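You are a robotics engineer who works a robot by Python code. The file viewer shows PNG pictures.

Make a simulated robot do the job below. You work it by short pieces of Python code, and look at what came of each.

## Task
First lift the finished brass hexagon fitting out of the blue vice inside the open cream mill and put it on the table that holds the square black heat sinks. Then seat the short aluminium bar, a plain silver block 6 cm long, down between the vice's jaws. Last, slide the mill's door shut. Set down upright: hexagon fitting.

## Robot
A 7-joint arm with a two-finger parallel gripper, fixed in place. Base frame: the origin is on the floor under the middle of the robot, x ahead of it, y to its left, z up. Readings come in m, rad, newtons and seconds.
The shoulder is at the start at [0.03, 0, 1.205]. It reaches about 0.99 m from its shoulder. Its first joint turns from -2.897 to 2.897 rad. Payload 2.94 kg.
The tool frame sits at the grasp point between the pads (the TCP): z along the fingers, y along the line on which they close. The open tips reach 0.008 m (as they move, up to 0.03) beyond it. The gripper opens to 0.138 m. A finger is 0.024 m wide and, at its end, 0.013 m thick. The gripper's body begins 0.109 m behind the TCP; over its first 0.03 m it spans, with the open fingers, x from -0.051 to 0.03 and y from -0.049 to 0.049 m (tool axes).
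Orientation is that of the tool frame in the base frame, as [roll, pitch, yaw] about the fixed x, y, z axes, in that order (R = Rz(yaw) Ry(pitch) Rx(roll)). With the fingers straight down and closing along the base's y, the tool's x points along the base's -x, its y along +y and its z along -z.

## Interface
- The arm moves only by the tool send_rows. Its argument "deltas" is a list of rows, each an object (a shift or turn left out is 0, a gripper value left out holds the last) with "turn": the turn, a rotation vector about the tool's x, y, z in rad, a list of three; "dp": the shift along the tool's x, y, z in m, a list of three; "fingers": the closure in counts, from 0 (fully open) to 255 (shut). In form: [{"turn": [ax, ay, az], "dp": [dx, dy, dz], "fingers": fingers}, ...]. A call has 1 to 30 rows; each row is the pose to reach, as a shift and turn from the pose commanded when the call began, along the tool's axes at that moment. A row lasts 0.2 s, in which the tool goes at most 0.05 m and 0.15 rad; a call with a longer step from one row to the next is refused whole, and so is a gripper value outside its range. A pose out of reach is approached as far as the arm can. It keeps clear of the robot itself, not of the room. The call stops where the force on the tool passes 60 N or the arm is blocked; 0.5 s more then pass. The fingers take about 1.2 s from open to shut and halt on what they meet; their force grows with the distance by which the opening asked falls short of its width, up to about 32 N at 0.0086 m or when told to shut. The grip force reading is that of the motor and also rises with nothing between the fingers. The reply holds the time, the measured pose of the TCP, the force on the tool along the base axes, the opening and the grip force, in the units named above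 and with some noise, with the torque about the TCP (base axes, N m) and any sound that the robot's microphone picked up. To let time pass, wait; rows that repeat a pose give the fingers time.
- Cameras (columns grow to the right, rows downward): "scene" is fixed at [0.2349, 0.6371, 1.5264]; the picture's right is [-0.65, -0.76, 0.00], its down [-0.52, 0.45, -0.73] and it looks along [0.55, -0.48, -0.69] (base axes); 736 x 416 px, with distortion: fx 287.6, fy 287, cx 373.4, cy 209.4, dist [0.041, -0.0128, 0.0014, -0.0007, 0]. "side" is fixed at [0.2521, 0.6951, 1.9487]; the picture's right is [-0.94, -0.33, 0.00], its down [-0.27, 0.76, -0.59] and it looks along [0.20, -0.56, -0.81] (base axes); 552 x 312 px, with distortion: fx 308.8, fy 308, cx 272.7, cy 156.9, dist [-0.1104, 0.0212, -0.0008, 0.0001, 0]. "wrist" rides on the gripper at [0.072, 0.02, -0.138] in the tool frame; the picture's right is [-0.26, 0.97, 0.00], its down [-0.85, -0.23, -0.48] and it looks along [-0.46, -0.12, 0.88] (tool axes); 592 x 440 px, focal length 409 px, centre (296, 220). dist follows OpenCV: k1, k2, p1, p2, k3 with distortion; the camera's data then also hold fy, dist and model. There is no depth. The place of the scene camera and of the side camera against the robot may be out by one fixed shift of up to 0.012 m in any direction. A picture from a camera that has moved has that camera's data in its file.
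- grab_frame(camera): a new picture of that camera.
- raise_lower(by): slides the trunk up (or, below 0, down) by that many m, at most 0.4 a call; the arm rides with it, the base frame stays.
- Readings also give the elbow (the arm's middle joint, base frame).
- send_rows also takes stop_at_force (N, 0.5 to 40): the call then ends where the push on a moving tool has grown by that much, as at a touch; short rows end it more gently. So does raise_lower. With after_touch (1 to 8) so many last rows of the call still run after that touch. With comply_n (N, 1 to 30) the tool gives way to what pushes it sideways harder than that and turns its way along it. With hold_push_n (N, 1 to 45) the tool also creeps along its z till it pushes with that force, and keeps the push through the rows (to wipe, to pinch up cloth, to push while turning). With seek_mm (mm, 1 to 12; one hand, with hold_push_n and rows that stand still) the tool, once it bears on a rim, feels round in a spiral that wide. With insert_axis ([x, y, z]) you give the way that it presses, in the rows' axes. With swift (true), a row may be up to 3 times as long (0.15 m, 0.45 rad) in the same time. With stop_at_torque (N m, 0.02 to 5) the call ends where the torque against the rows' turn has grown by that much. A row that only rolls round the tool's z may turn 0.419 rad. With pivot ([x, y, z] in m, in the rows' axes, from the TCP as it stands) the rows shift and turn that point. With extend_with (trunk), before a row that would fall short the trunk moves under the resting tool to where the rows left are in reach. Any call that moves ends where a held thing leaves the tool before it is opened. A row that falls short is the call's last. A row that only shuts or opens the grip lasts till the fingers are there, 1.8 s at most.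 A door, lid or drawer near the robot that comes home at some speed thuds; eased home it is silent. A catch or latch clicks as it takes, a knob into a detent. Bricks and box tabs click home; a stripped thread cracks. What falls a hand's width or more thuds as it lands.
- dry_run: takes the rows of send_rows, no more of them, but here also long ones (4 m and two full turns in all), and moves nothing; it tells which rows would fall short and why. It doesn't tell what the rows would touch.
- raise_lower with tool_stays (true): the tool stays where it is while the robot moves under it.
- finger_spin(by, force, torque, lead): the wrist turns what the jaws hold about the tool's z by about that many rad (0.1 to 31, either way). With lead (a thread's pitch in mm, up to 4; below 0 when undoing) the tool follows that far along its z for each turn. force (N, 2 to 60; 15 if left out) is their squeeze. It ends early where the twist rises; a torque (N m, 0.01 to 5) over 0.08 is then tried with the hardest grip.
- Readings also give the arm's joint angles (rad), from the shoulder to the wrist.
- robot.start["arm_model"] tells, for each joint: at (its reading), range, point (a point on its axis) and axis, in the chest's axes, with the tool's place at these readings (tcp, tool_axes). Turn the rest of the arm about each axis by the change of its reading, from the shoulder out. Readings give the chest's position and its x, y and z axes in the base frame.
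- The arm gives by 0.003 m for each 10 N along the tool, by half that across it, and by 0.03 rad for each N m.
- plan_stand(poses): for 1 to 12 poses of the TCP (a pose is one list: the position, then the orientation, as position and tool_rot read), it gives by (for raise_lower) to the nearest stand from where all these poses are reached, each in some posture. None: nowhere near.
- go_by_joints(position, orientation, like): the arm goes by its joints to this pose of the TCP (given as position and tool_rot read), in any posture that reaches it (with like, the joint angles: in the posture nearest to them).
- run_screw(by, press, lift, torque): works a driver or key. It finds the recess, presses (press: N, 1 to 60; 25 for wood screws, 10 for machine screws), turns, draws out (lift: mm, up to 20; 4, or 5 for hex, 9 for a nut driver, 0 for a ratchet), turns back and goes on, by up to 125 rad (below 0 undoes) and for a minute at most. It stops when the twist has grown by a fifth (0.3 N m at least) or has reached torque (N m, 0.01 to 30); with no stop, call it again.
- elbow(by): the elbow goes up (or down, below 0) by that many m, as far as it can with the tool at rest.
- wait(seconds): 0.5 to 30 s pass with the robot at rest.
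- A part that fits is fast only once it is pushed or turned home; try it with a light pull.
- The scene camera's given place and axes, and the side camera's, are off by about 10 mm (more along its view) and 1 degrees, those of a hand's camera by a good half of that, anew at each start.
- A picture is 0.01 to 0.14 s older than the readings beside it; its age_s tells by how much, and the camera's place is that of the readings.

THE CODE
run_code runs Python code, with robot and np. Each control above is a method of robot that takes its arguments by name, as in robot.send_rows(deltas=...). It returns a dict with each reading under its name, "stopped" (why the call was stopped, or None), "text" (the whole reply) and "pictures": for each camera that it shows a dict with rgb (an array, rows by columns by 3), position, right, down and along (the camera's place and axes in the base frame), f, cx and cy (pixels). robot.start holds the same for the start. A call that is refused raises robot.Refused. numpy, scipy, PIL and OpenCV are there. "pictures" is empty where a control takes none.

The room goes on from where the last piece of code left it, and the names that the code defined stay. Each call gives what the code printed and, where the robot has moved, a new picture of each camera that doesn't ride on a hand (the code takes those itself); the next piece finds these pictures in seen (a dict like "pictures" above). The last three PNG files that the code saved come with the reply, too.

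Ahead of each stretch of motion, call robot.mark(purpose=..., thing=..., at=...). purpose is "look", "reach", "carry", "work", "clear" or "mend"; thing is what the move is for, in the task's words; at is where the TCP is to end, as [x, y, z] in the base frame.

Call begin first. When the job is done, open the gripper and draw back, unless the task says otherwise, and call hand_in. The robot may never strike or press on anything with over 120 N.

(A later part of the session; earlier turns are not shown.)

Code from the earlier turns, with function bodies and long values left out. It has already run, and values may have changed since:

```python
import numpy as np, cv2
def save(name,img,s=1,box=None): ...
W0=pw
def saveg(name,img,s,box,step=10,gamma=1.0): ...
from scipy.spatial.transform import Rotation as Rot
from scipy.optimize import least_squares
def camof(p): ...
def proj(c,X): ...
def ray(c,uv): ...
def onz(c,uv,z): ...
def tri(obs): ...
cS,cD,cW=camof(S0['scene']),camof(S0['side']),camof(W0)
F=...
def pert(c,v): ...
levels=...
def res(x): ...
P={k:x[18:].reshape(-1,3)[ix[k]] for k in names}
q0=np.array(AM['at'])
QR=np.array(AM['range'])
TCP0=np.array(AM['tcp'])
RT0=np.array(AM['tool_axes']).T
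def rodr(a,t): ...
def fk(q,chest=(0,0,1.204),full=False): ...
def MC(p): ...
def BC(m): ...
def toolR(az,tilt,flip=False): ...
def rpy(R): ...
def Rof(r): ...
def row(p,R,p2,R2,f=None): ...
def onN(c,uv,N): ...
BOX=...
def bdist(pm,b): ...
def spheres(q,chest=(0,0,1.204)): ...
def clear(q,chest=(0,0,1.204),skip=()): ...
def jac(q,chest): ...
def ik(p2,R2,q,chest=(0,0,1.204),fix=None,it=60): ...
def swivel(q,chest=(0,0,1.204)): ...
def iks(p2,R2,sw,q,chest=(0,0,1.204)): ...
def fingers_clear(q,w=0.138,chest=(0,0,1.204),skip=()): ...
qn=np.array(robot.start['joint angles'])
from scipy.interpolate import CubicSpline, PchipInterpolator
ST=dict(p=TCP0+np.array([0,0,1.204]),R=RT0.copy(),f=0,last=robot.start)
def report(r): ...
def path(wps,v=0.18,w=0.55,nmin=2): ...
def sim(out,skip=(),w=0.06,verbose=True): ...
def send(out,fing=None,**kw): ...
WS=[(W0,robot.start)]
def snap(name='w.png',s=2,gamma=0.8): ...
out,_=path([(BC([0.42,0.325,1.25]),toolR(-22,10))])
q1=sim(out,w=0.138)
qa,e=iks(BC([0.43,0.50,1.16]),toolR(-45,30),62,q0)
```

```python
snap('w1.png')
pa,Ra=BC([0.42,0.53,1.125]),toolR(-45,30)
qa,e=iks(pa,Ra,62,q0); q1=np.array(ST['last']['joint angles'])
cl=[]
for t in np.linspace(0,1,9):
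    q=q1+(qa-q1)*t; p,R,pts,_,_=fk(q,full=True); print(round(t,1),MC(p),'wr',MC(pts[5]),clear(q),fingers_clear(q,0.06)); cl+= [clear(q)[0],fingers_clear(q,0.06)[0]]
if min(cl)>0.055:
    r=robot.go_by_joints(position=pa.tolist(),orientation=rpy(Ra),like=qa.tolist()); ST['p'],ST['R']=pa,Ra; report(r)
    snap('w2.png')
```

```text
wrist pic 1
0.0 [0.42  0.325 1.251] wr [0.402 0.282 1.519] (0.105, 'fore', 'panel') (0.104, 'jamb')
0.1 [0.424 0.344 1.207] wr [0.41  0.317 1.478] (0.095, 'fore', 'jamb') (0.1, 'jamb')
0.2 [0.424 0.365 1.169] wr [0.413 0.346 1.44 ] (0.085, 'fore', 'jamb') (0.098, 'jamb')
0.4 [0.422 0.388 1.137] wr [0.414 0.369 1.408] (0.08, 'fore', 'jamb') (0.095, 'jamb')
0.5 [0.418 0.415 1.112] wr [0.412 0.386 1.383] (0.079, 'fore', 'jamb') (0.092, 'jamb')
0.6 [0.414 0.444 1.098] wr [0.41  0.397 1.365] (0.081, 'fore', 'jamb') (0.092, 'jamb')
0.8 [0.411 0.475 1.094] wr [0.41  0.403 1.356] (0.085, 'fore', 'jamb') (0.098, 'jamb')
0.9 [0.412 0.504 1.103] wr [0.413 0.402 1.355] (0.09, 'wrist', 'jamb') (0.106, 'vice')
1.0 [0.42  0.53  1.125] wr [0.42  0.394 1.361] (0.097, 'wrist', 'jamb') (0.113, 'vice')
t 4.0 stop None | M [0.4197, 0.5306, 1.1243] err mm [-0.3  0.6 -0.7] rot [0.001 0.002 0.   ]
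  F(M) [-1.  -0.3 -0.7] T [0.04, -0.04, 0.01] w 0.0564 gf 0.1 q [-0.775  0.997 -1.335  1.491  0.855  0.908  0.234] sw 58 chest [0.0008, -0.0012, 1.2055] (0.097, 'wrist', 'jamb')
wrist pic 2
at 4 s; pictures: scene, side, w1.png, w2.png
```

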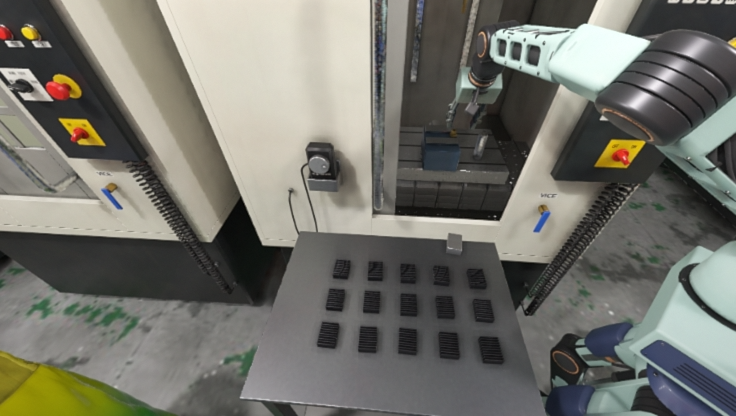

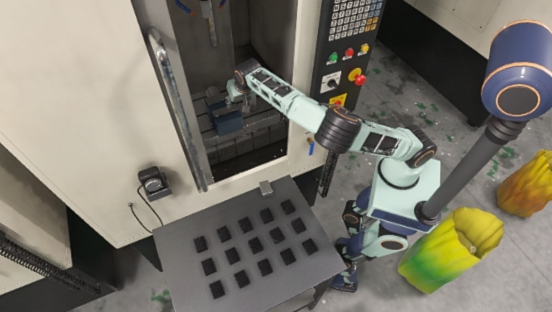

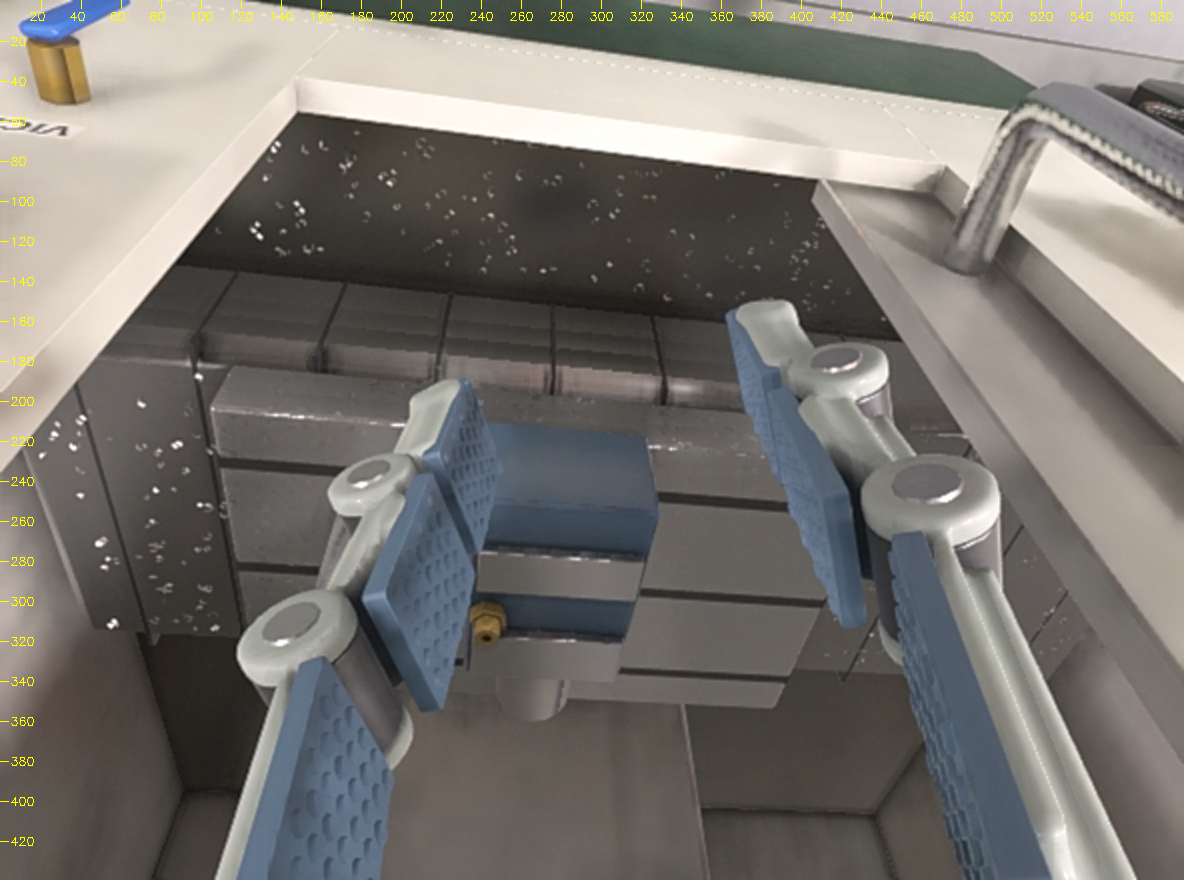

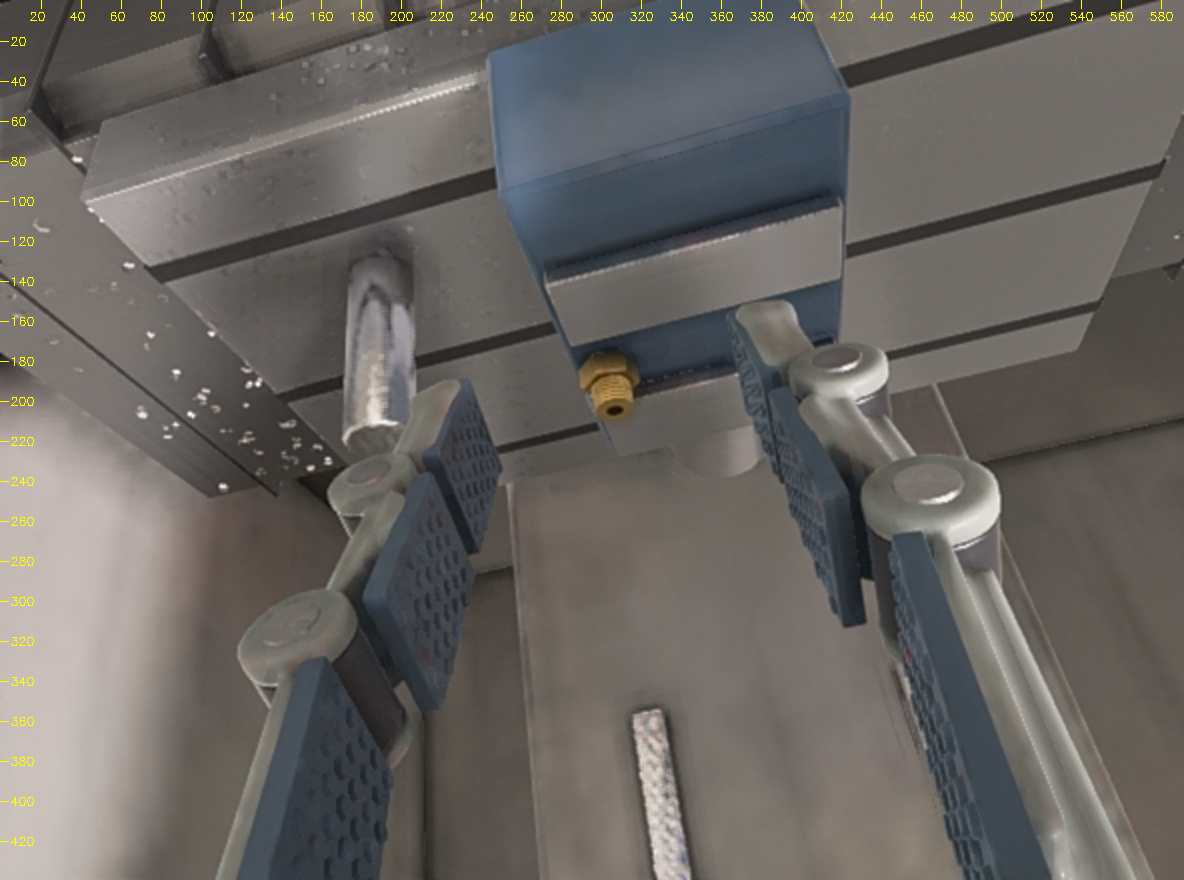

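```python
saveg('a.png',WS[2][0]['rgb'],5,(230,10,440,240),gamma=0.7)
saveg('b.png',WS[2][0]['rgb'],16,(275,160,340,225),gamma=0.7,step=5)
saveg('w.png',WS[1][0]['rgb'],7,(210,200,350,350),gamma=0.7)
for i in (1,2):
    c=camof(WS[i][0]); print({k:proj(c,P[k])[0] for k in ['fit_top','vice_fr_top','vice_fl_top','jaw1_bl','jaw1_fl','jaw2_fl']})
for p_,r_ in WS:
    c=camof(p_); Rm=Rof(r_['tool_rot']); print(Rm.T@(c['C']-r_['position']),(c['R']@Rm).ravel())
```

```text
{'fit_top': array([240.751, 318.717]), 'vice_fr_top': array([237.667, 249.976]), 'vice_fl_top': array([326.96 , 257.506]), 'jaw1_bl': array([314.532, 300.877]), 'jaw1_fl': array([319.75 , 280.362]), 'jaw2_fl': array([308.626, 320.992])}
{'fit_top': array([303.31, 205.65]), 'vice_fr_top': array([247.57 ,  98.072]), 'vice_fl_top': array([420.728,  50.65 ]), 'jaw1_bl': array([415.987, 140.271]), 'jaw1_fl': array([416.952, 101.36 ]), 'jaw2_fl': array([413.818, 174.041])}
[ 0.073  0.019 -0.14 ] [-0.266  0.964  0.004 -0.849 -0.232 -0.474 -0.456 -0.129  0.881]
[ 0.072  0.021 -0.139] [-0.263  0.965  0.003 -0.849 -0.23  -0.476 -0.459 -0.127  0.879]
[ 0.072  0.021 -0.139] [-0.263  0.965 -0.001 -0.849 -0.231 -0.476 -0.459 -0.125  0.879]
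at 4 s; pictures: a.png, b.png, w.png
```

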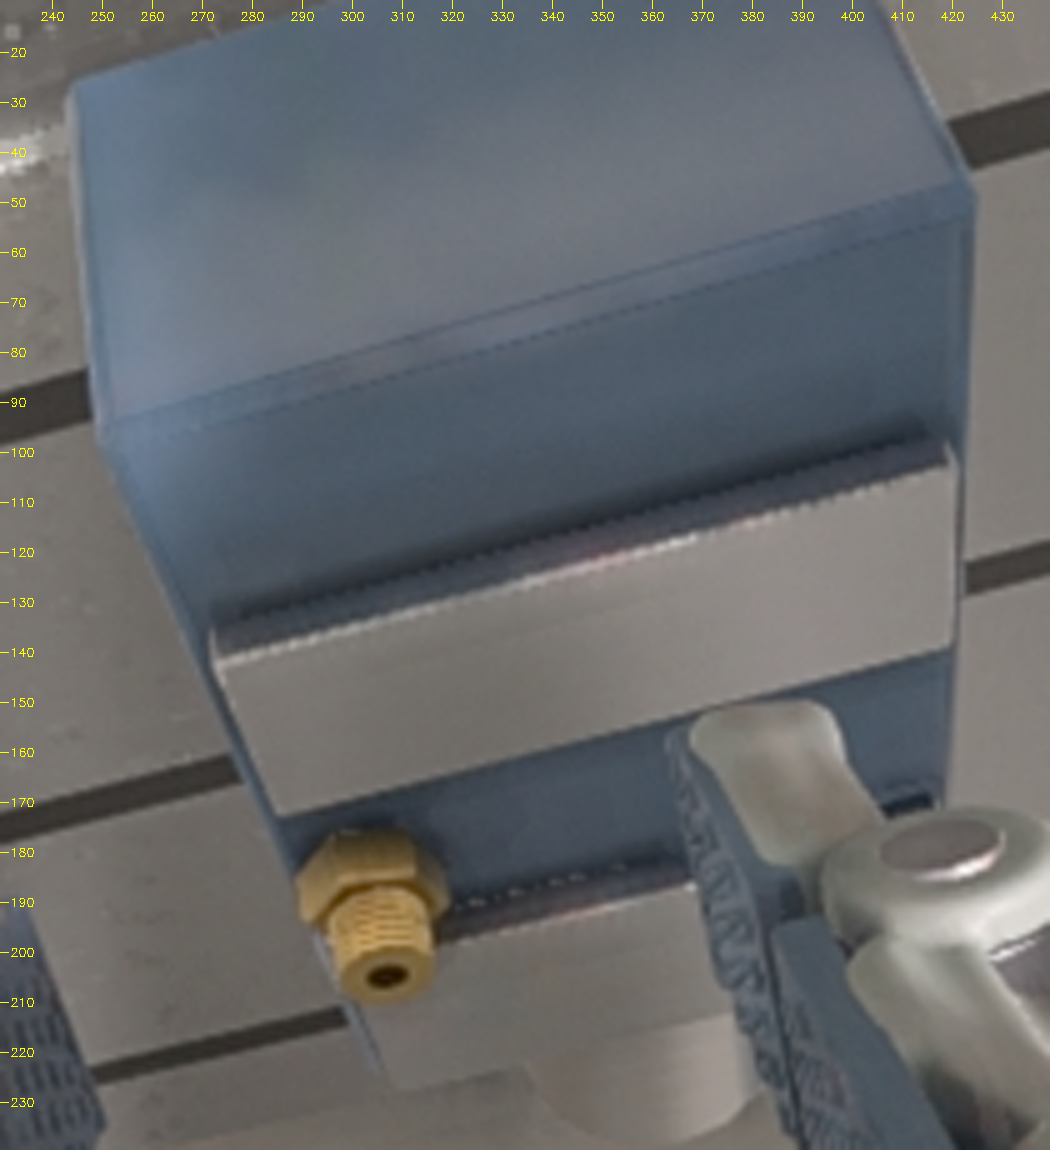

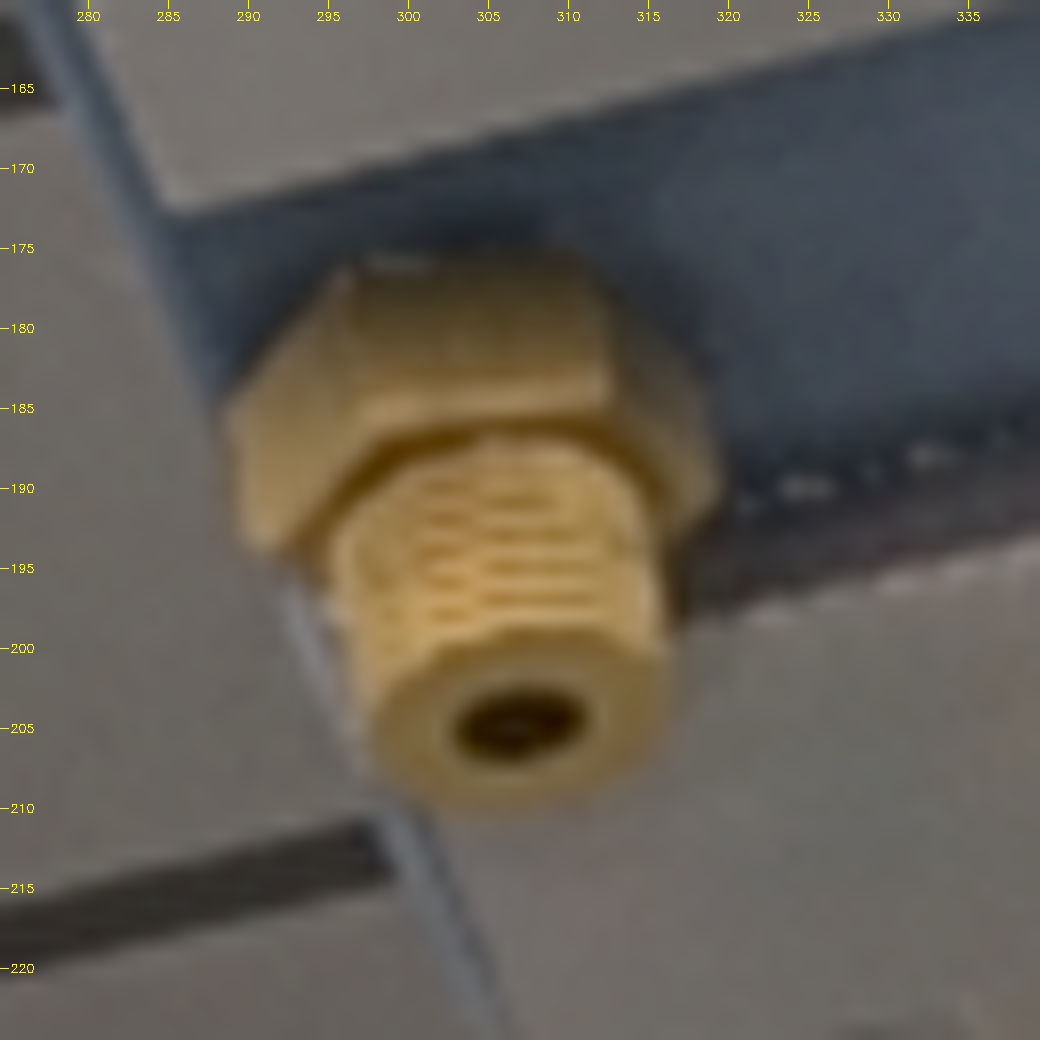

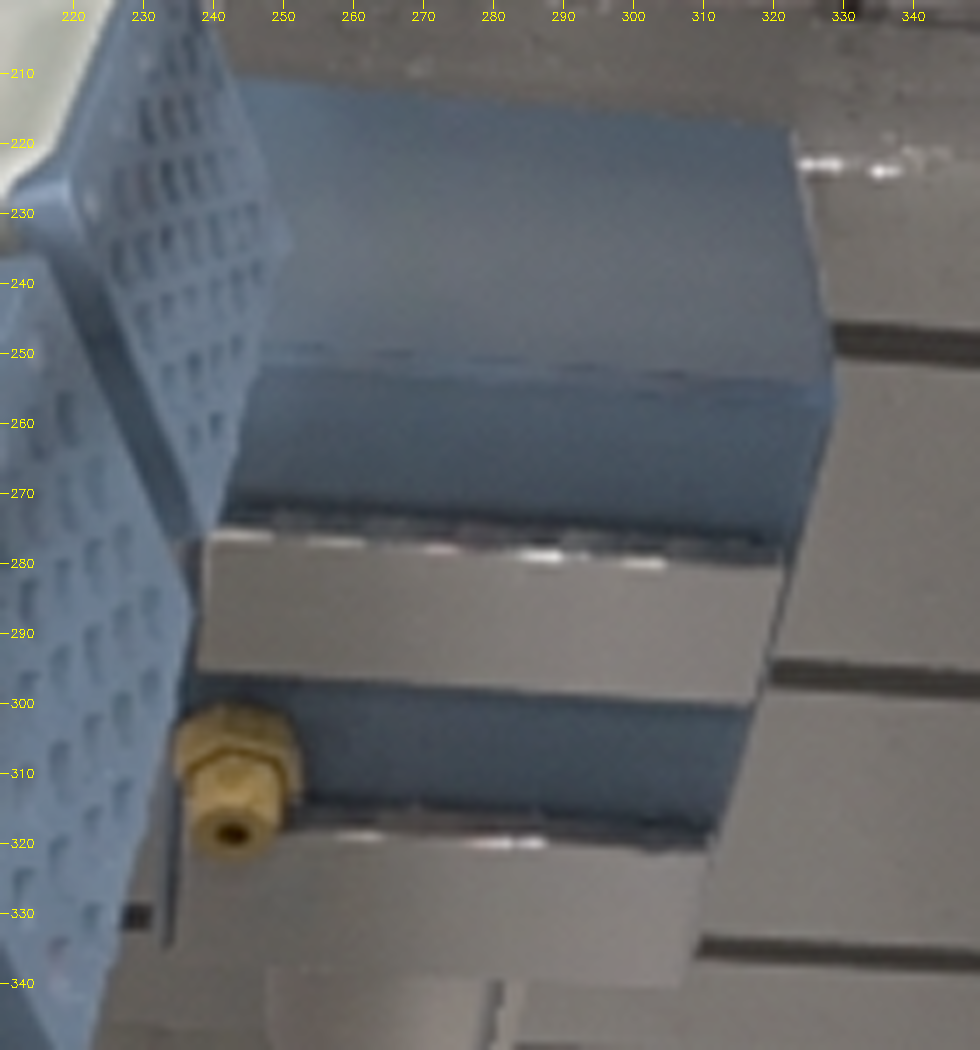

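```python
OB={k:{({'w':0}.get(a,a)):v for a,v in F[k].items()} for k in F}
def add(i,**kw):
    for k,v in kw.items(): OB.setdefault(k,{})[i]=v
add(0,jaw1_br=(222.7,327.3),jaw1_fr=(234,308.3),door_b=(417,205))
add(1,fit_top=(242.8,318.6),jaw1_fr=(239,275.8),jaw1_br=(237.5,295.5),jaw1_fl=(321.3,280.5),jaw1_bl=(316.8,300.6),jaw2_fl=(311.2,321.2),vice_fl_top=(328,255.5),vice_fl_bot=(322.5,218),sill_r_in=(148,55.3),sill_l=(472,82),door_b=(410,88.5))
add(2,fit_top=(306.9,204.8),jaw1_br=(284.8,172.8),jaw1_fr=(272.7,142.3),jaw1_fl=(420.3,102.3),jaw1_bl=(420.2,138.8),vice_fr_top=(250.5,96.5),vice_fl_top=(422.5,48.5),vice_fr_bot=(244.5,27.5))
levels[2]=['jaw1_bl','jaw1_fl','jaw1_br','jaw1_fr','jaw2_fl']
def wcam(i,he,pn=np.zeros(6)):
    c=camof(WS[i][0]); d=dict(c); d['C']=c['C']+c['R'].T@he[:3]+pn[:3]; d['R']=Rot.from_rotvec(he[3:]+pn[3:]).as_matrix()@c['R']; return d
EXTRA=[]
def BA():
    global P,HE,CS
    nm=[k for k in OB if len(OB[k])>1]; ix={k:i for i,k in enumerate(nm)}; wi=sorted({a for k in nm for a in OB[k] if isinstance(a,int)}); nw=len(wi)
    def mk(x):
        cs=dict(s=pert(cS,x[6:12]),d=pert(cD,x[12:18]))
        for j,i in enumerate(wi): cs[i]=wcam(i,x[:6],x[18+6*j:24+6*j])
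        return cs
    n0=18+6*nw; c0=mk(np.zeros(n0)); X0=np.array([tri([(c0[a],np.array(OB[k][a])) for a in OB[k]])[0] for k in nm])
    by={a:[k for k in nm if a in OB[k]] for a in c0}
    def res(x):
        cs=mk(x); X=x[n0:].reshape(-1,3)
        r=[x[:3]/0.004,x[3:6]/0.007,x[6:9]/0.01,x[9:12]/0.012,x[12:15]/0.01,x[15:18]/0.012,(x[18:n0].reshape(-1,6)/np.array([0.0005]*3+[0.0012]*3)).ravel()]
        for a,ks in by.items():
            if ks: r.append(((proj(cs[a],X[[ix[k] for k in ks]])-np.array([OB[k][a] for k in ks]))/0.6).ravel())
        for L in levels:
            z=np.array([X[ix[k],2] for k in L]); r.append((z-z.mean())/0.0006)
        for e in EXTRA: r.append(e(x[:6],cs,{k:X[ix[k]] for k in nm}))
        return np.concatenate(r)
    s=least_squares(res,np.r_[np.zeros(n0),X0.ravel()],loss='soft_l1',x_scale=0.001)
    HE=s.x[:6]; CS=mk(s.x); P={k:s.x[n0:].reshape(-1,3)[ix[k]] for k in nm}
    cov=np.linalg.inv(s.jac.T@s.jac); print('HE',np.round(HE,4).tolist(),'sd',np.round(np.sqrt(np.diag(cov)[:6]),4).tolist())
    for k in nm: print(k,np.round(MC(P[k]),4).tolist(),{a:np.round(proj(CS[a],P[k])[0]-OB[k][a],1).tolist() for a in OB[k]})
BA()
saveg('a.png',WS[2][0]['rgb'],8,(190,175,270,290),gamma=0.6)
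saveg('b.png',WS[1][0]['rgb'],8,(345,135,430,260),gamma=0.7)
saveg('w.png',WS[1][0]['rgb'],8,(190,175,270,290),gamma=0.7)
```

```text
HE [-0.0004, 0.0003, 0.0002, 0.0037, 0.0, -0.0001] sd [0.0029, 0.0029, 0.0027, 0.004, 0.0038, 0.0045]
fit_top [0.408, 0.6866, 1.0145] {0: [0.1, 0.3], 's': [-0.0, 0.1], 'd': [-0.1, -0.0], 1: [-0.1, -0.1], 2: [-0.1, -0.0]}
vice_fr_top [0.3955, 0.5796, 0.9918] {0: [-0.0, -0.5], 's': [0.0, 0.8], 'd': [-0.1, -0.2], 2: [0.1, 0.1]}
vice_fl_top [0.5096, 0.5801, 0.9916] {0: [-0.1, -0.9], 's': [0.7, -0.4], 'd': [0.3, 0.9], 1: [-0.0, 0.6], 2: [0.2, -0.0]}
vice_fr_bot [0.3956, 0.5829, 0.9085] {0: [-0.0, 0.4], 's': [-0.8, -0.1], 'd': [0.4, 0.0], 2: [-0.2, -0.1]}
vice_fl_bot [0.5106, 0.5821, 0.9086] {0: [-0.0, -0.0], 's': [-0.7, 0.3], 'd': [0.2, -0.2], 1: [-0.1, 0.0]}
jaw1_bl [0.5081, 0.6585, 0.9984] {0: [0.4, 0.1], 's': [0.0, 0.3], 'd': [-0.5, 0.1], 1: [-0.1, -0.3], 2: [-0.2, 0.2]}
jaw1_fl [0.5072, 0.6186, 0.9984] {0: [-0.4, 0.5], 's': [0.5, -0.5], 'd': [-0.6, 0.1], 1: [-0.0, 0.0], 2: [0.0, -0.4]}
jaw2_fl [0.507, 0.7036, 0.9984] {0: [0.3, 0.2], 's': [-0.3, -0.1], 'd': [-0.2, -0.9], 1: [-0.5, -0.4]}
bar_a [0.4136, 0.243, 0.8815] {0: [-0.3, 0.0], 's': [-0.2, 0.6], 'd': [-0.5, 0.5]}
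bar_b [0.4529, 0.2483, 0.8812] {0: [0.3, 0.1], 's': [0.4, 0.0], 'd': [0.3, -0.3]}
bar_c [0.4439, 0.3069, 0.8813] {0: [-0.0, -0.3], 's': [-0.3, -0.5], 'd': [-0.2, -0.2]}
bar_d [0.4049, 0.3003, 0.8813] {0: [0.2, 0.2], 's': [0.2, 0.1], 'd': [0.4, -0.2]}
tab_c [0.3052, 0.2997, 0.8558] {0: [-0.0, 0.0], 's': [-0.2, 0.1], 'd': [0.5, -0.0]}
sill_r_in [0.2661, 0.4004, 0.8528] {0: [-0.0, -0.6], 's': [0.3, -0.1], 'd': [0.3, -0.0], 1: [0.4, 0.3]}
cyl_top [0.3047, 0.6709, 1.0125] {0: [0.1, 0.2], 's': [0.1, 0.8], 'd': [0.5, -0.4]}
panel_bl [0.1997, 0.3481, 1.0616] {0: [0.1, 0.2], 's': [0.8, 0.1], 'd': [-0.0, 0.6]}
panel_bl_back [0.2048, 0.3734, 1.0638] {0: [-0.2, -0.2], 's': [-0.6, -0.8], 'd': [-0.8, 0.8]}
yel_tl [0.1317, 0.3454, 1.1086] {0: [0.0, 0.1], 's': [0.0, -0.1], 'd': [0.5, 0.1]}
white_bl [0.1803, 0.346, 1.2268] {0: [-0.0, -0.1], 's': [-0.4, -0.1], 'd': [0.1, -0.1]}
lever_end [0.1773, 0.3443, 0.8685] {0: [-0.0, -0.0], 's': [-0.3, -0.1], 'd': [0.5, 0.0]}
green [0.1553, 0.3387, 1.3731] {'s': [0.1, -0.1], 'd': [-0.2, 0.1]}
red [0.0943, 0.3383, 1.3732] {'s': [0.1, 0.2], 'd': [-0.3, -0.1]}
estop [0.0418, 0.3099, 1.2646] {'s': [-0.2, -0.1], 'd': [0.5, 0.1]}
tab_fl [0.8967, 0.2975, 0.8558] {'s': [0.2, -0.6], 'd': [-0.0, 1.4]}
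sill_l [0.6787, 0.3804, 0.8528] {0: [0.1, -0.4], 's': [0.0, -0.2], 'd': [-0.3, 0.1], 1: [-0.1, 0.2]}
hs11 [0.3846, 0.1622, 0.8735] {'s': [-0.1, 0.2], 'd': [-0.0, -0.3]}
hs12 [0.4747, 0.1636, 0.8734] {0: [0.2, 0.2], 's': [0.4, 0.4], 'd': [0.0, -0.4]}
hs13 [0.5631, 0.163, 0.8735] {0: [-0.0, -0.0], 's': [-0.2, 0.2], 'd': [0.1, -0.4]}
tool_tip [0.4541, 0.6692, 1.367] {'s': [0.0, 0.0], 'd': [-0.1, 0.0]}
mt_fr [0.2068, 0.591, 0.9085] {'s': [0.7, -0.2], 'd': [-1.4, 0.5]}
rail_r [0.3532, 1.0304, 1.058] {'s': [-0.3, -0.0], 'd': [0.4, -0.1]}
hs14 [0.6503, 0.1637, 0.8735] {0: [-0.0, -0.1], 's': [-0.1, 0.1], 'd': [-0.2, -0.3]}
jaw1_br [0.3981, 0.6579, 0.9984] {0: [-0.1, -0.1], 1: [-0.1, -0.4], 2: [0.2, 0.2]}
jaw1_fr [0.3984, 0.6199, 0.9983] {0: [0.1, 1.3], 1: [0.2, -0.3], 2: [-0.3, 0.0]}
door_b [0.6056, 0.4042, 0.8372] {0: [0.0, -0.2], 1: [0.0, 0.2]}
at 4 s; pictures: a.png, b.png, w.png
```

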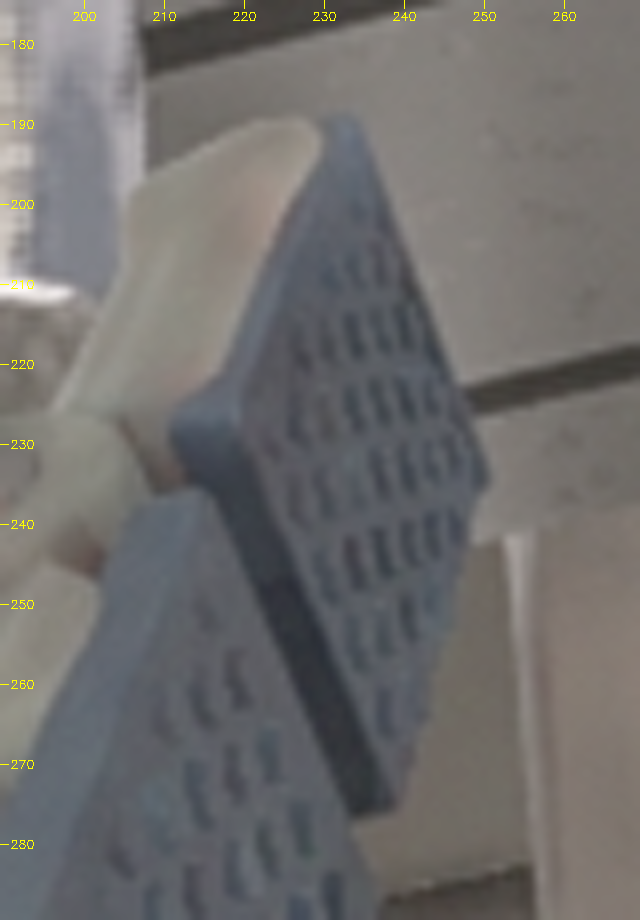

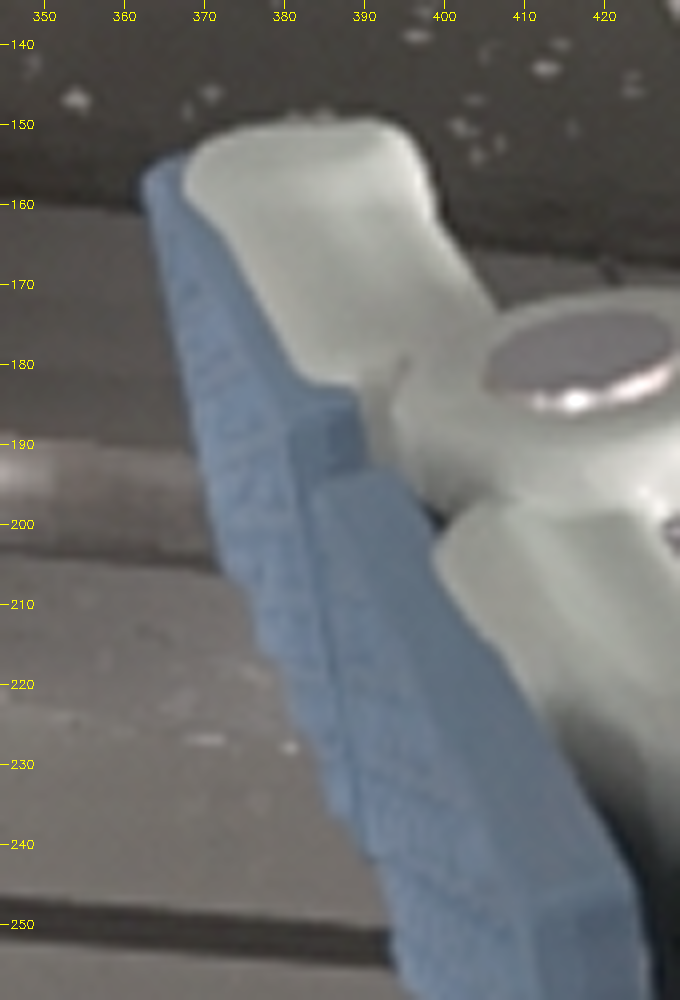

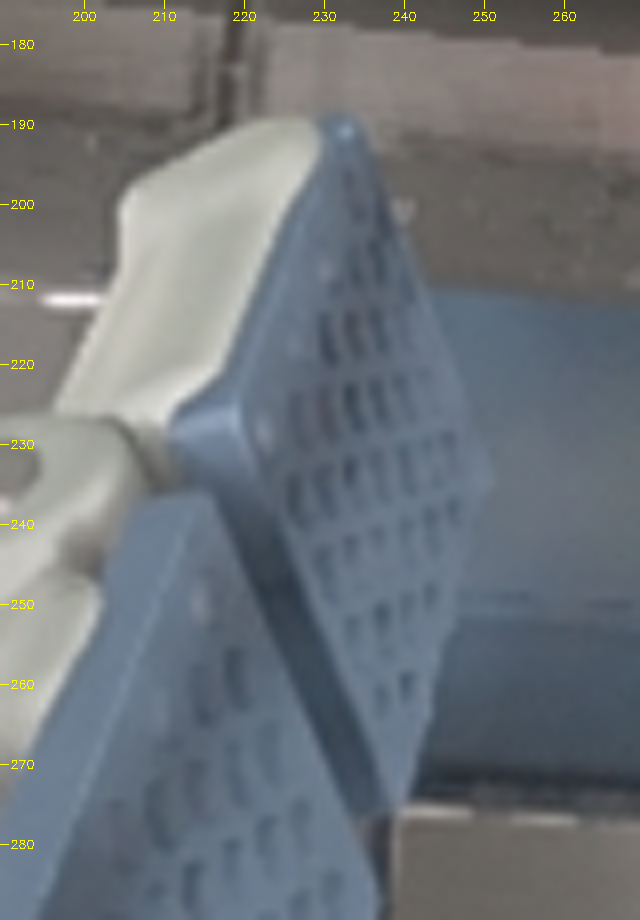

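```python
Ms=[];ts=[]
for p_,r_ in WS:
    c=camof(p_); Rm=Rof(r_['tool_rot']); ts.append(Rm.T@(c['C']-r_['position'])); Ms.append(c['R']@Rm)
RCT=Rot.from_matrix(Ms).mean().as_matrix(); TCT=np.array([0.0721,0.0202,-0.1386])
def tcam(he):
    return dict(C=TCT+RCT.T@he[:3],R=Rot.from_rotvec(he[3:]).as_matrix()@RCT,K=cW['K'],D=cW['D'])
def ony(c,uv,y):
    d=ray(c,uv); return c['C']+d*(y-c['C'][1])/d[1]
PADS=[(-1,1,1,(234,188.5)),(-1,-1,1,(251.3,235)),(-1,1,0,(220,225)),(-1,-1,0,(239.3,275.5)),(1,1,1,(362.3,155)),(1,-1,1,(372,205)),(1,1,0,(380.5,187.5)),(1,-1,0,(390.5,242.5))]
def padfit(he,w=0.0564):
    c=tcam(he)
    def f(v): return (proj(c,[[sx*v[0],sy*(w/2+v[3]),v[1] if tp else v[2]] for sy,sx,tp,_ in PADS])-np.array([a[3] for a in PADS])).ravel()
    s=least_squares(f,[0.012,0.02,0,0]); return s.x,s.fun
print(padfit(HE)); print(padfit(np.zeros(6)))
for a in PADS: print(a,np.round(ony(tcam(HE),a[3],a[0]*0.0282),4).tolist())
c=CS[2]
for z in (0.992,):
    for uv in [(296.3,176.3),(311,175.3),(288.5,185.5),(318.3,182)]: print('bot',np.round(MC(onz(c,uv,z)),4).tolist())
for z in (1.000,1.002):
    for uv in [(297.3,185.7),(312.6,184.3),(290,194),(319.7,190.5)]: print(z,np.round(MC(onz(c,uv,z)),4).tolist())
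```

```text
(array([ 0.011,  0.019, -0.013,  0.   ]), array([ -9.352,   0.382,  -9.222,  -1.43 ,  -9.335,   0.973,  -7.117,   0.722,  -5.303,   0.129,  -4.727,  -1.328, -11.264,  -0.194,  -9.91 ,   0.26 ]))
(array([ 0.011,  0.022, -0.011,  0.001]), array([-10.306,   0.421, -10.214,  -1.475, -10.603,   0.967,  -8.387,   0.719,  -6.334,   0.136,  -5.714,  -1.441, -12.404,  -0.312, -10.963,   0.115]))
(-1, 1, 1, (234, 188.5)) [0.0054, -0.0282, 0.0322]
(-1, -1, 1, (251.3, 235)) [-0.0199, -0.0282, 0.0318]
(-1, 1, 0, (220, 225)) [0.0066, -0.0282, -0.0039]
(-1, -1, 0, (239.3, 275.5)) [-0.0164, -0.0282, -0.0057]
(1, 1, 1, (362.3, 155)) [0.0237, 0.0282, -0.0141]
(1, -1, 1, (372, 205)) [0.0038, 0.0282, -0.0114]
(1, 1, 0, (380.5, 187.5)) [0.0294, 0.0282, -0.0518]
(1, -1, 0, (390.5, 242.5)) [0.0131, 0.0282, -0.0506]
bot [0.4048, 0.6739, 0.992]
bot [0.417, 0.6775, 0.992]
bot [0.3954, 0.6838, 0.992]
bot [0.4213, 0.6894, 0.992]
1.0 [0.404, 0.6765, 1.0]
1.0 [0.4167, 0.6799, 1.0]
1.0 [0.3952, 0.6856, 1.0]
1.0 [0.4209, 0.6912, 1.0]
1.002 [0.4043, 0.6739, 1.002]
1.002 [0.4169, 0.6772, 1.002]
1.002 [0.3957, 0.6829, 1.002]
1.002 [0.421, 0.6884, 1.002]
at 4 s; pictures: none, as the robot has not moved
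```

```python
saveg('a.png',WS[1][0]['rgb'],8,(110,215,220,345),gamma=1)
saveg('b.png',WS[1][0]['rgb'],8,(385,160,510,285),gamma=1)
saveg('w.png',WS[0][0]['rgb'],2,(0,100,592,440),gamma=1,step=20)
```

```text
at 4 s; pictures: a.png, b.png, w.png
```

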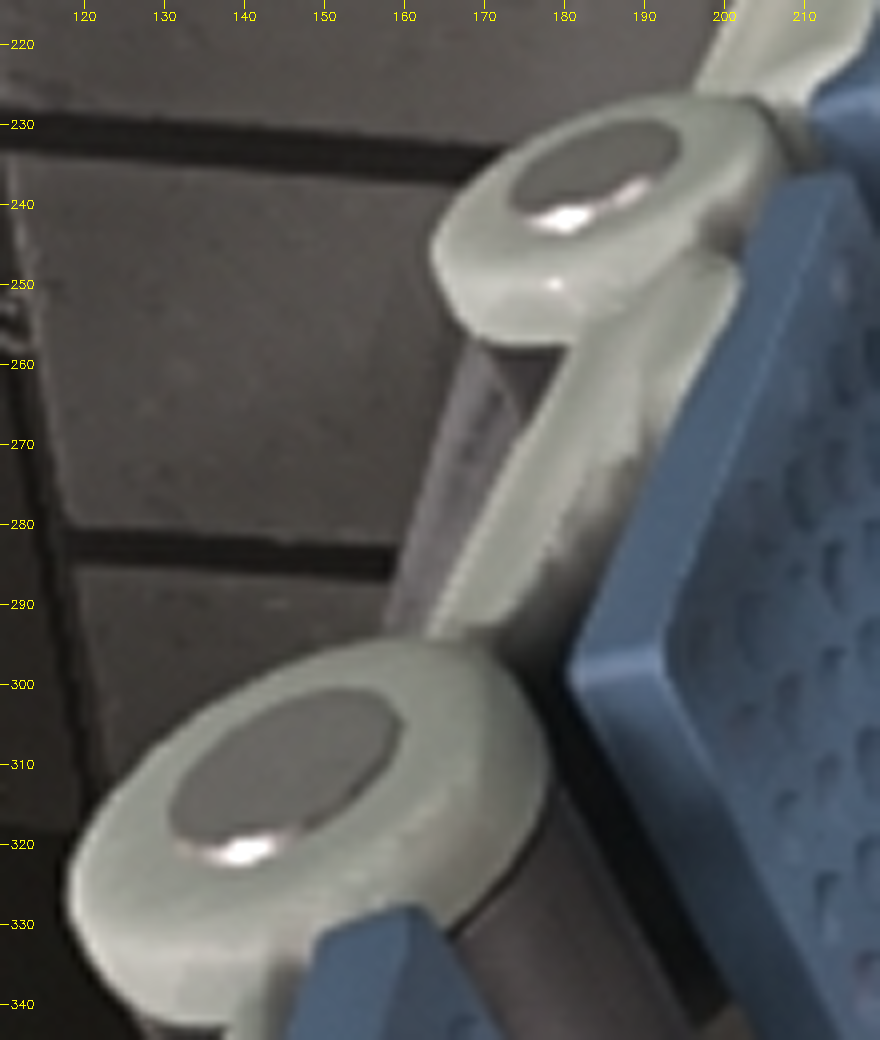

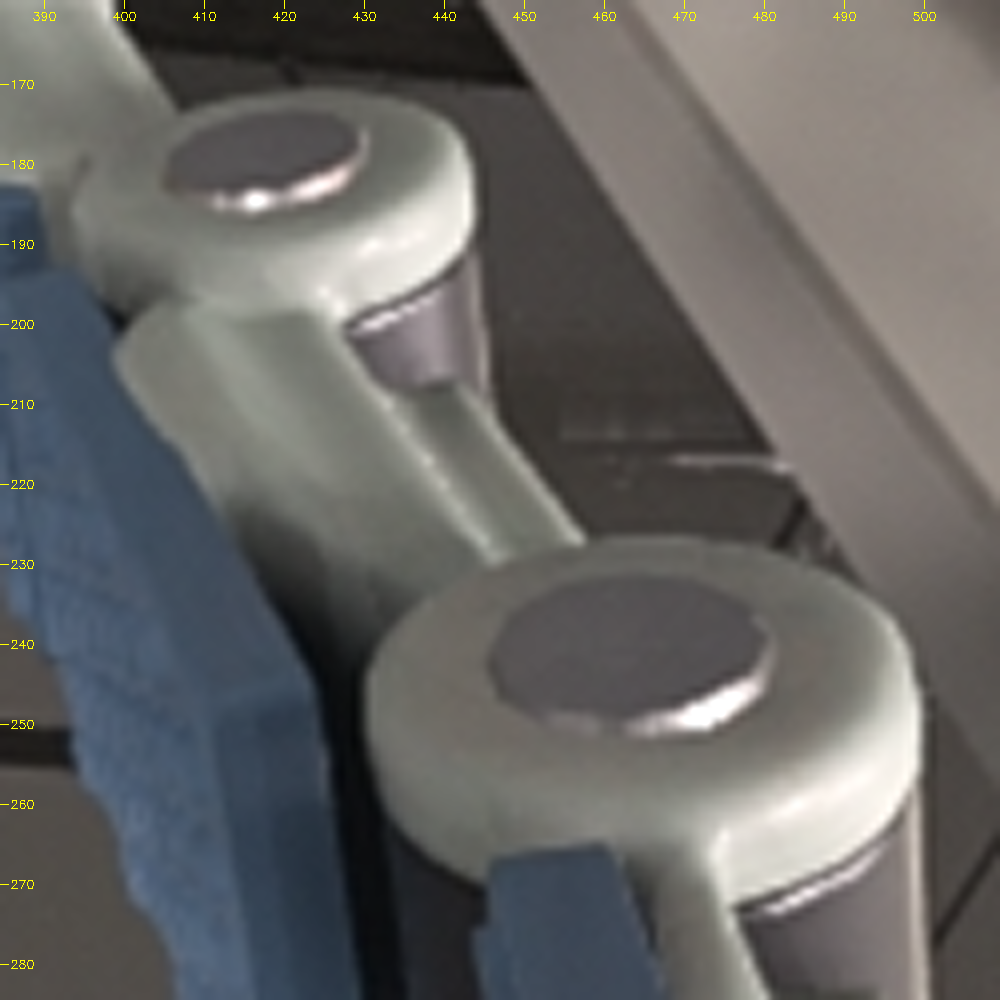

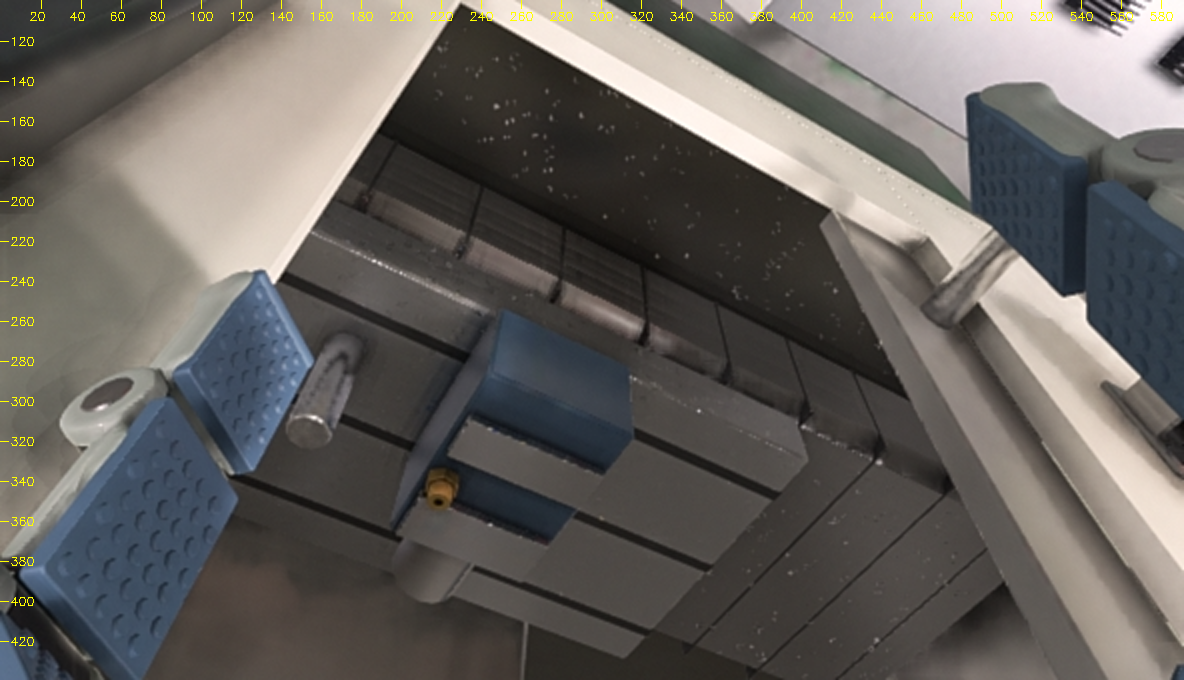

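```python
PADO=[(-1,1,1,(131.5,234.5)),(-1,-1,1,(157,280.5)),(-1,1,0,(91.5,287)),(-1,-1,0,(125.5,335.5)),(1,1,1,(483,147.5)),(1,-1,1,(485.5,205)),(1,1,0,(531,183)),(1,-1,0,(531.5,247.5))]
CAPS=[((183.8,235.3),(417.3,178.6)),((145.0,310.2),(462.8,240.3)),((53.3,296.8),(582,172))]
G0=np.array([0.0115,0.03,0.022,0.008,0.0, 0.014,0.04,-0.012, 0.015,0.045,-0.045, 0.08,-0.025, 0.0])
def gres(he,g):
    c=tcam(he); r=[]
    for pads,w,zt in((PADS,0.0564,g[2]),(PADO,0.1379,g[3])):
        X=[[sx*g[0],sy*(w/2+g[4]+(0 if tp else g[13])),zt if tp else zt-g[1]] for sy,sx,tp,_ in pads]
        r.append((proj(c,X)-np.array([a[3] for a in pads])).ravel()/1.3)
    for (L,Rr),X in zip(CAPS,[g[5:8],g[8:11],[g[5],g[11],g[12]]]):
        r.append((proj(c,[[X[0],-X[1],X[2]],X])-np.array([L,Rr])).ravel()/0.6)
    r.append([(g[3]-0.0075)/0.001,g[4]/0.0007,g[13]/0.0005,((g[11]-g[6])-(0.1379-0.0564)/2)/0.0003,((g[7]-g[12])-(g[2]-g[3]))/0.0003])
    return np.concatenate(r)
def BA(show=True):
    global P,HE,CS,G
    nm=[k for k in OB if len(OB[k])>1]; ix={k:i for i,k in enumerate(nm)}; wi=sorted({a for k in nm for a in OB[k] if isinstance(a,int)}); nw=len(wi)
    def mk(x):
        cs=dict(s=pert(cS,x[6:12]),d=pert(cD,x[12:18]))
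        for j,i in enumerate(wi): cs[i]=wcam(i,x[:6],x[18+6*j:24+6*j])
        return cs
    n1=18+6*nw; n0=n1+len(G0); c0=mk(np.zeros(n0)); X0=np.array([tri([(c0[a],np.array(OB[k][a])) for a in OB[k]])[0] for k in nm])
    by={a:[k for k in nm if a in OB[k]] for a in c0}
    def res(x):
        cs=mk(x); X=x[n0:].reshape(-1,3)
        r=[x[:3]/0.004,x[3:6]/0.007,x[6:9]/0.01,x[9:12]/0.012,x[12:15]/0.01,x[15:18]/0.012,(x[18:n1].reshape(-1,6)/np.array([0.0005]*3+[0.0012]*3)).ravel(),gres(x[:6],x[n1:n0])]
        for a,ks in by.items():
            if ks: r.append(((proj(cs[a],X[[ix[k] for k in ks]])-np.array([OB[k][a] for k in ks]))/0.6).ravel())
        for L in levels:
            z=np.array([X[ix[k],2] for k in L]); r.append((z-z.mean())/0.0006)
        for e in EXTRA: r.append(e(x[:6],cs,{k:X[ix[k]] for k in nm}))
        return np.concatenate(r)
    s=least_squares(res,np.r_[np.zeros(n1),G0,X0.ravel()],loss='soft_l1',x_scale=0.001,max_nfev=40)
    HE=s.x[:6]; CS=mk(s.x); G=s.x[n1:n0]; P={k:s.x[n0:].reshape(-1,3)[ix[k]] for k in nm}
    cov=np.linalg.inv(s.jac.T@s.jac); print('HE',np.round(HE,4).tolist(),'sd',np.round(np.sqrt(np.diag(cov)[:6]),4).tolist()); print('G',np.round(G,4).tolist()); print(np.round(gres(HE,G),1))
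    for k in nm:
        if show is True or any(k.startswith(t) for t in show): print(k,np.round(MC(P[k]),4).tolist(),{a:np.round(proj(CS[a],P[k])[0]-OB[k][a],1).tolist() for a in OB[k]})
BA(show=('fit','vice','jaw','bar','tab','sill','door'))
```

```text
HE [-0.0041, -0.004, 0.0025, 0.0035, -0.003, -0.0012] sd [0.0005, 0.0008, 0.0013, 0.003, 0.0028, 0.0014]
G [0.0118, 0.0324, 0.0285, 0.0073, 0.0002, 0.0131, 0.0421, -0.0072, 0.0134, 0.043, -0.0478, 0.0827, -0.0283, 0.0013]
[-0.2  0.2 -0.4 -0.9 -1.   0.8  0.3  0.7  0.   0.8  0.2 -0.2 -0.8 -0.5 -0.4 -0.1 -0.3  0.3 -0.9 -0.1  1.3 -1.3 -0.   0.3 -0.7  0.1 -0.1 -0.6  0.4 -0.4 -0.2  0.9 -0.1
  0.1 -0.5 -0.2  0.1  0.6 -0.1 -0.5  0.5 -1.   1.3  0.6 -0.2  0.4  2.6 -0.5 -0.2]
fit_top [0.4058, 0.6875, 1.008] {0: [0.1, 0.4], 's': [-0.0, 0.1], 'd': [-0.1, -0.0], 1: [-0.1, -0.1], 2: [-0.1, -0.1]}
vice_fr_top [0.3932, 0.5799, 0.9851] {0: [-0.1, -0.5], 's': [0.1, 0.8], 'd': [-0.1, -0.1], 2: [0.2, 0.1]}
vice_fl_top [0.508, 0.5804, 0.9849] {0: [-0.1, -1.0], 's': [0.7, -0.4], 'd': [0.3, 0.9], 1: [0.0, 0.6], 2: [0.2, 0.0]}
vice_fr_bot [0.3934, 0.583, 0.9016] {0: [-0.0, 0.4], 's': [-0.8, -0.2], 'd': [0.4, 0.0], 2: [-0.1, -0.1]}
vice_fl_bot [0.5092, 0.5823, 0.9017] {0: [-0.0, -0.0], 's': [-0.7, 0.3], 'd': [0.1, -0.2], 1: [-0.1, 0.0]}
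jaw1_bl [0.5065, 0.6593, 0.9917] {0: [0.5, 0.2], 's': [-0.0, 0.3], 'd': [-0.6, 0.1], 1: [-0.0, -0.2], 2: [-0.2, 0.2]}
jaw1_fl [0.5056, 0.6192, 0.9918] {0: [-0.4, 0.5], 's': [0.5, -0.5], 'd': [-0.6, 0.1], 1: [-0.0, 0.0], 2: [-0.0, -0.4]}
jaw2_fl [0.5054, 0.7046, 0.9917] {0: [0.3, 0.2], 's': [-0.3, -0.1], 'd': [-0.3, -0.9], 1: [-0.5, -0.4]}
bar_a [0.4115, 0.2414, 0.8747] {0: [-0.3, 0.0], 's': [-0.2, 0.6], 'd': [-0.5, 0.5]}
bar_b [0.451, 0.2467, 0.8744] {0: [0.3, 0.1], 's': [0.4, 0.0], 'd': [0.3, -0.3]}
bar_c [0.442, 0.3056, 0.8744] {0: [-0.0, -0.3], 's': [-0.3, -0.5], 'd': [-0.2, -0.2]}
bar_d [0.4027, 0.299, 0.8744] {0: [0.2, 0.2], 's': [0.2, 0.1], 'd': [0.4, -0.2]}
tab_c [0.3025, 0.2984, 0.8487] {0: [-0.0, 0.0], 's': [-0.3, 0.0], 'd': [0.4, -0.0]}
sill_r_in [0.2635, 0.3995, 0.8459] {0: [0.0, -0.6], 's': [0.3, -0.2], 'd': [0.2, -0.0], 1: [0.3, 0.3]}
tab_fl [0.8977, 0.2964, 0.8487] {'s': [0.3, -0.6], 'd': [-0.0, 1.4]}
sill_l [0.6783, 0.3794, 0.8459] {0: [0.0, -0.5], 's': [0.0, -0.2], 'd': [-0.3, 0.2], 1: [-0.0, 0.2]}
jaw1_br [0.3959, 0.6586, 0.9918] {0: [-0.1, -0.1], 1: [-0.1, -0.4], 2: [0.2, 0.1]}
jaw1_fr [0.3961, 0.6203, 0.9917] {0: [0.1, 1.3], 1: [0.2, -0.3], 2: [-0.3, 0.0]}
door_b [0.6046, 0.4031, 0.8309] {0: [0.0, -0.2], 1: [0.0, 0.2]}
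at 4 s; pictures: none, as the robot has not moved
```

```python
BOX['vice']=([0.393,0.579,0.9],[0.509,0.76,0.992]); BOX['table']=([0.302,-0.15,0.80],[0.898,0.298,0.85]); BOX['jamb']=([-0.3,0.378,0],[0.264,0.40,2.2])
fitc=P['fit_top'].copy()
def fit_pose(az,tilt,base,hz=0.0035,ho=-0.003):
    R=toolR(az,tilt); h=np.array([np.cos(np.radians(az)),np.sin(np.radians(az)),0])
    corner=np.array([base[0],base[1],base[2]+hz])+h*ho
    return corner-R@np.array([0.012,0,0.030]),R
fb=np.array([fitc[0],fitc[1],0.985])
for az,tilt in [(-29,30),(-29,36),(-32,34),(-45,30)]:
    pg,Rg=fit_pose(az,tilt,fb); out,_=path([(pg-Rg[:,2]*0.045,Rg),(pg,Rg)]); q=sim(out,verbose=False); print(az,tilt,MC(pg),q,round(swivel(q)),clear(q), MC(fk(q,full=True)[2][[3,4,5]]))
```

```text
-29 30 [0.404 0.68  1.02 ] [-0.266  1.146 -0.995  1.157  1.038  0.764 -0.22 ] 50 (0.033, 'fore', 'jamb') [[0.298 0.213 1.336]
 [0.339 0.322 1.323]
 [0.367 0.548 1.255]]
-29 36 [0.403 0.677 1.02 ] [-0.321  1.095 -0.952  1.309  1.106  0.572 -0.329] 47 (0.034, 'fore', 'jamb') [[0.303 0.194 1.351]
 [0.339 0.303 1.329]
 [0.359 0.522 1.238]]
-32 34 [0.404 0.678 1.02 ] [-0.326  1.137 -1.008  1.246  1.062  0.654 -0.197] 50 (0.043, 'fore', 'jamb') [[0.308 0.195 1.339]
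 [0.347 0.304 1.321]
 [0.37  0.528 1.244]]
-45 30 [0.406 0.68  1.02 ] [-0.317  1.257 -1.149  1.041  0.968  0.876  0.223] 61 (0.061, 'fore0', 'jamb') [[0.316 0.206 1.302]
 [0.366 0.312 1.297]
 [0.406 0.542 1.255]]
at 4 s; pictures: none, as the robot has not moved
```

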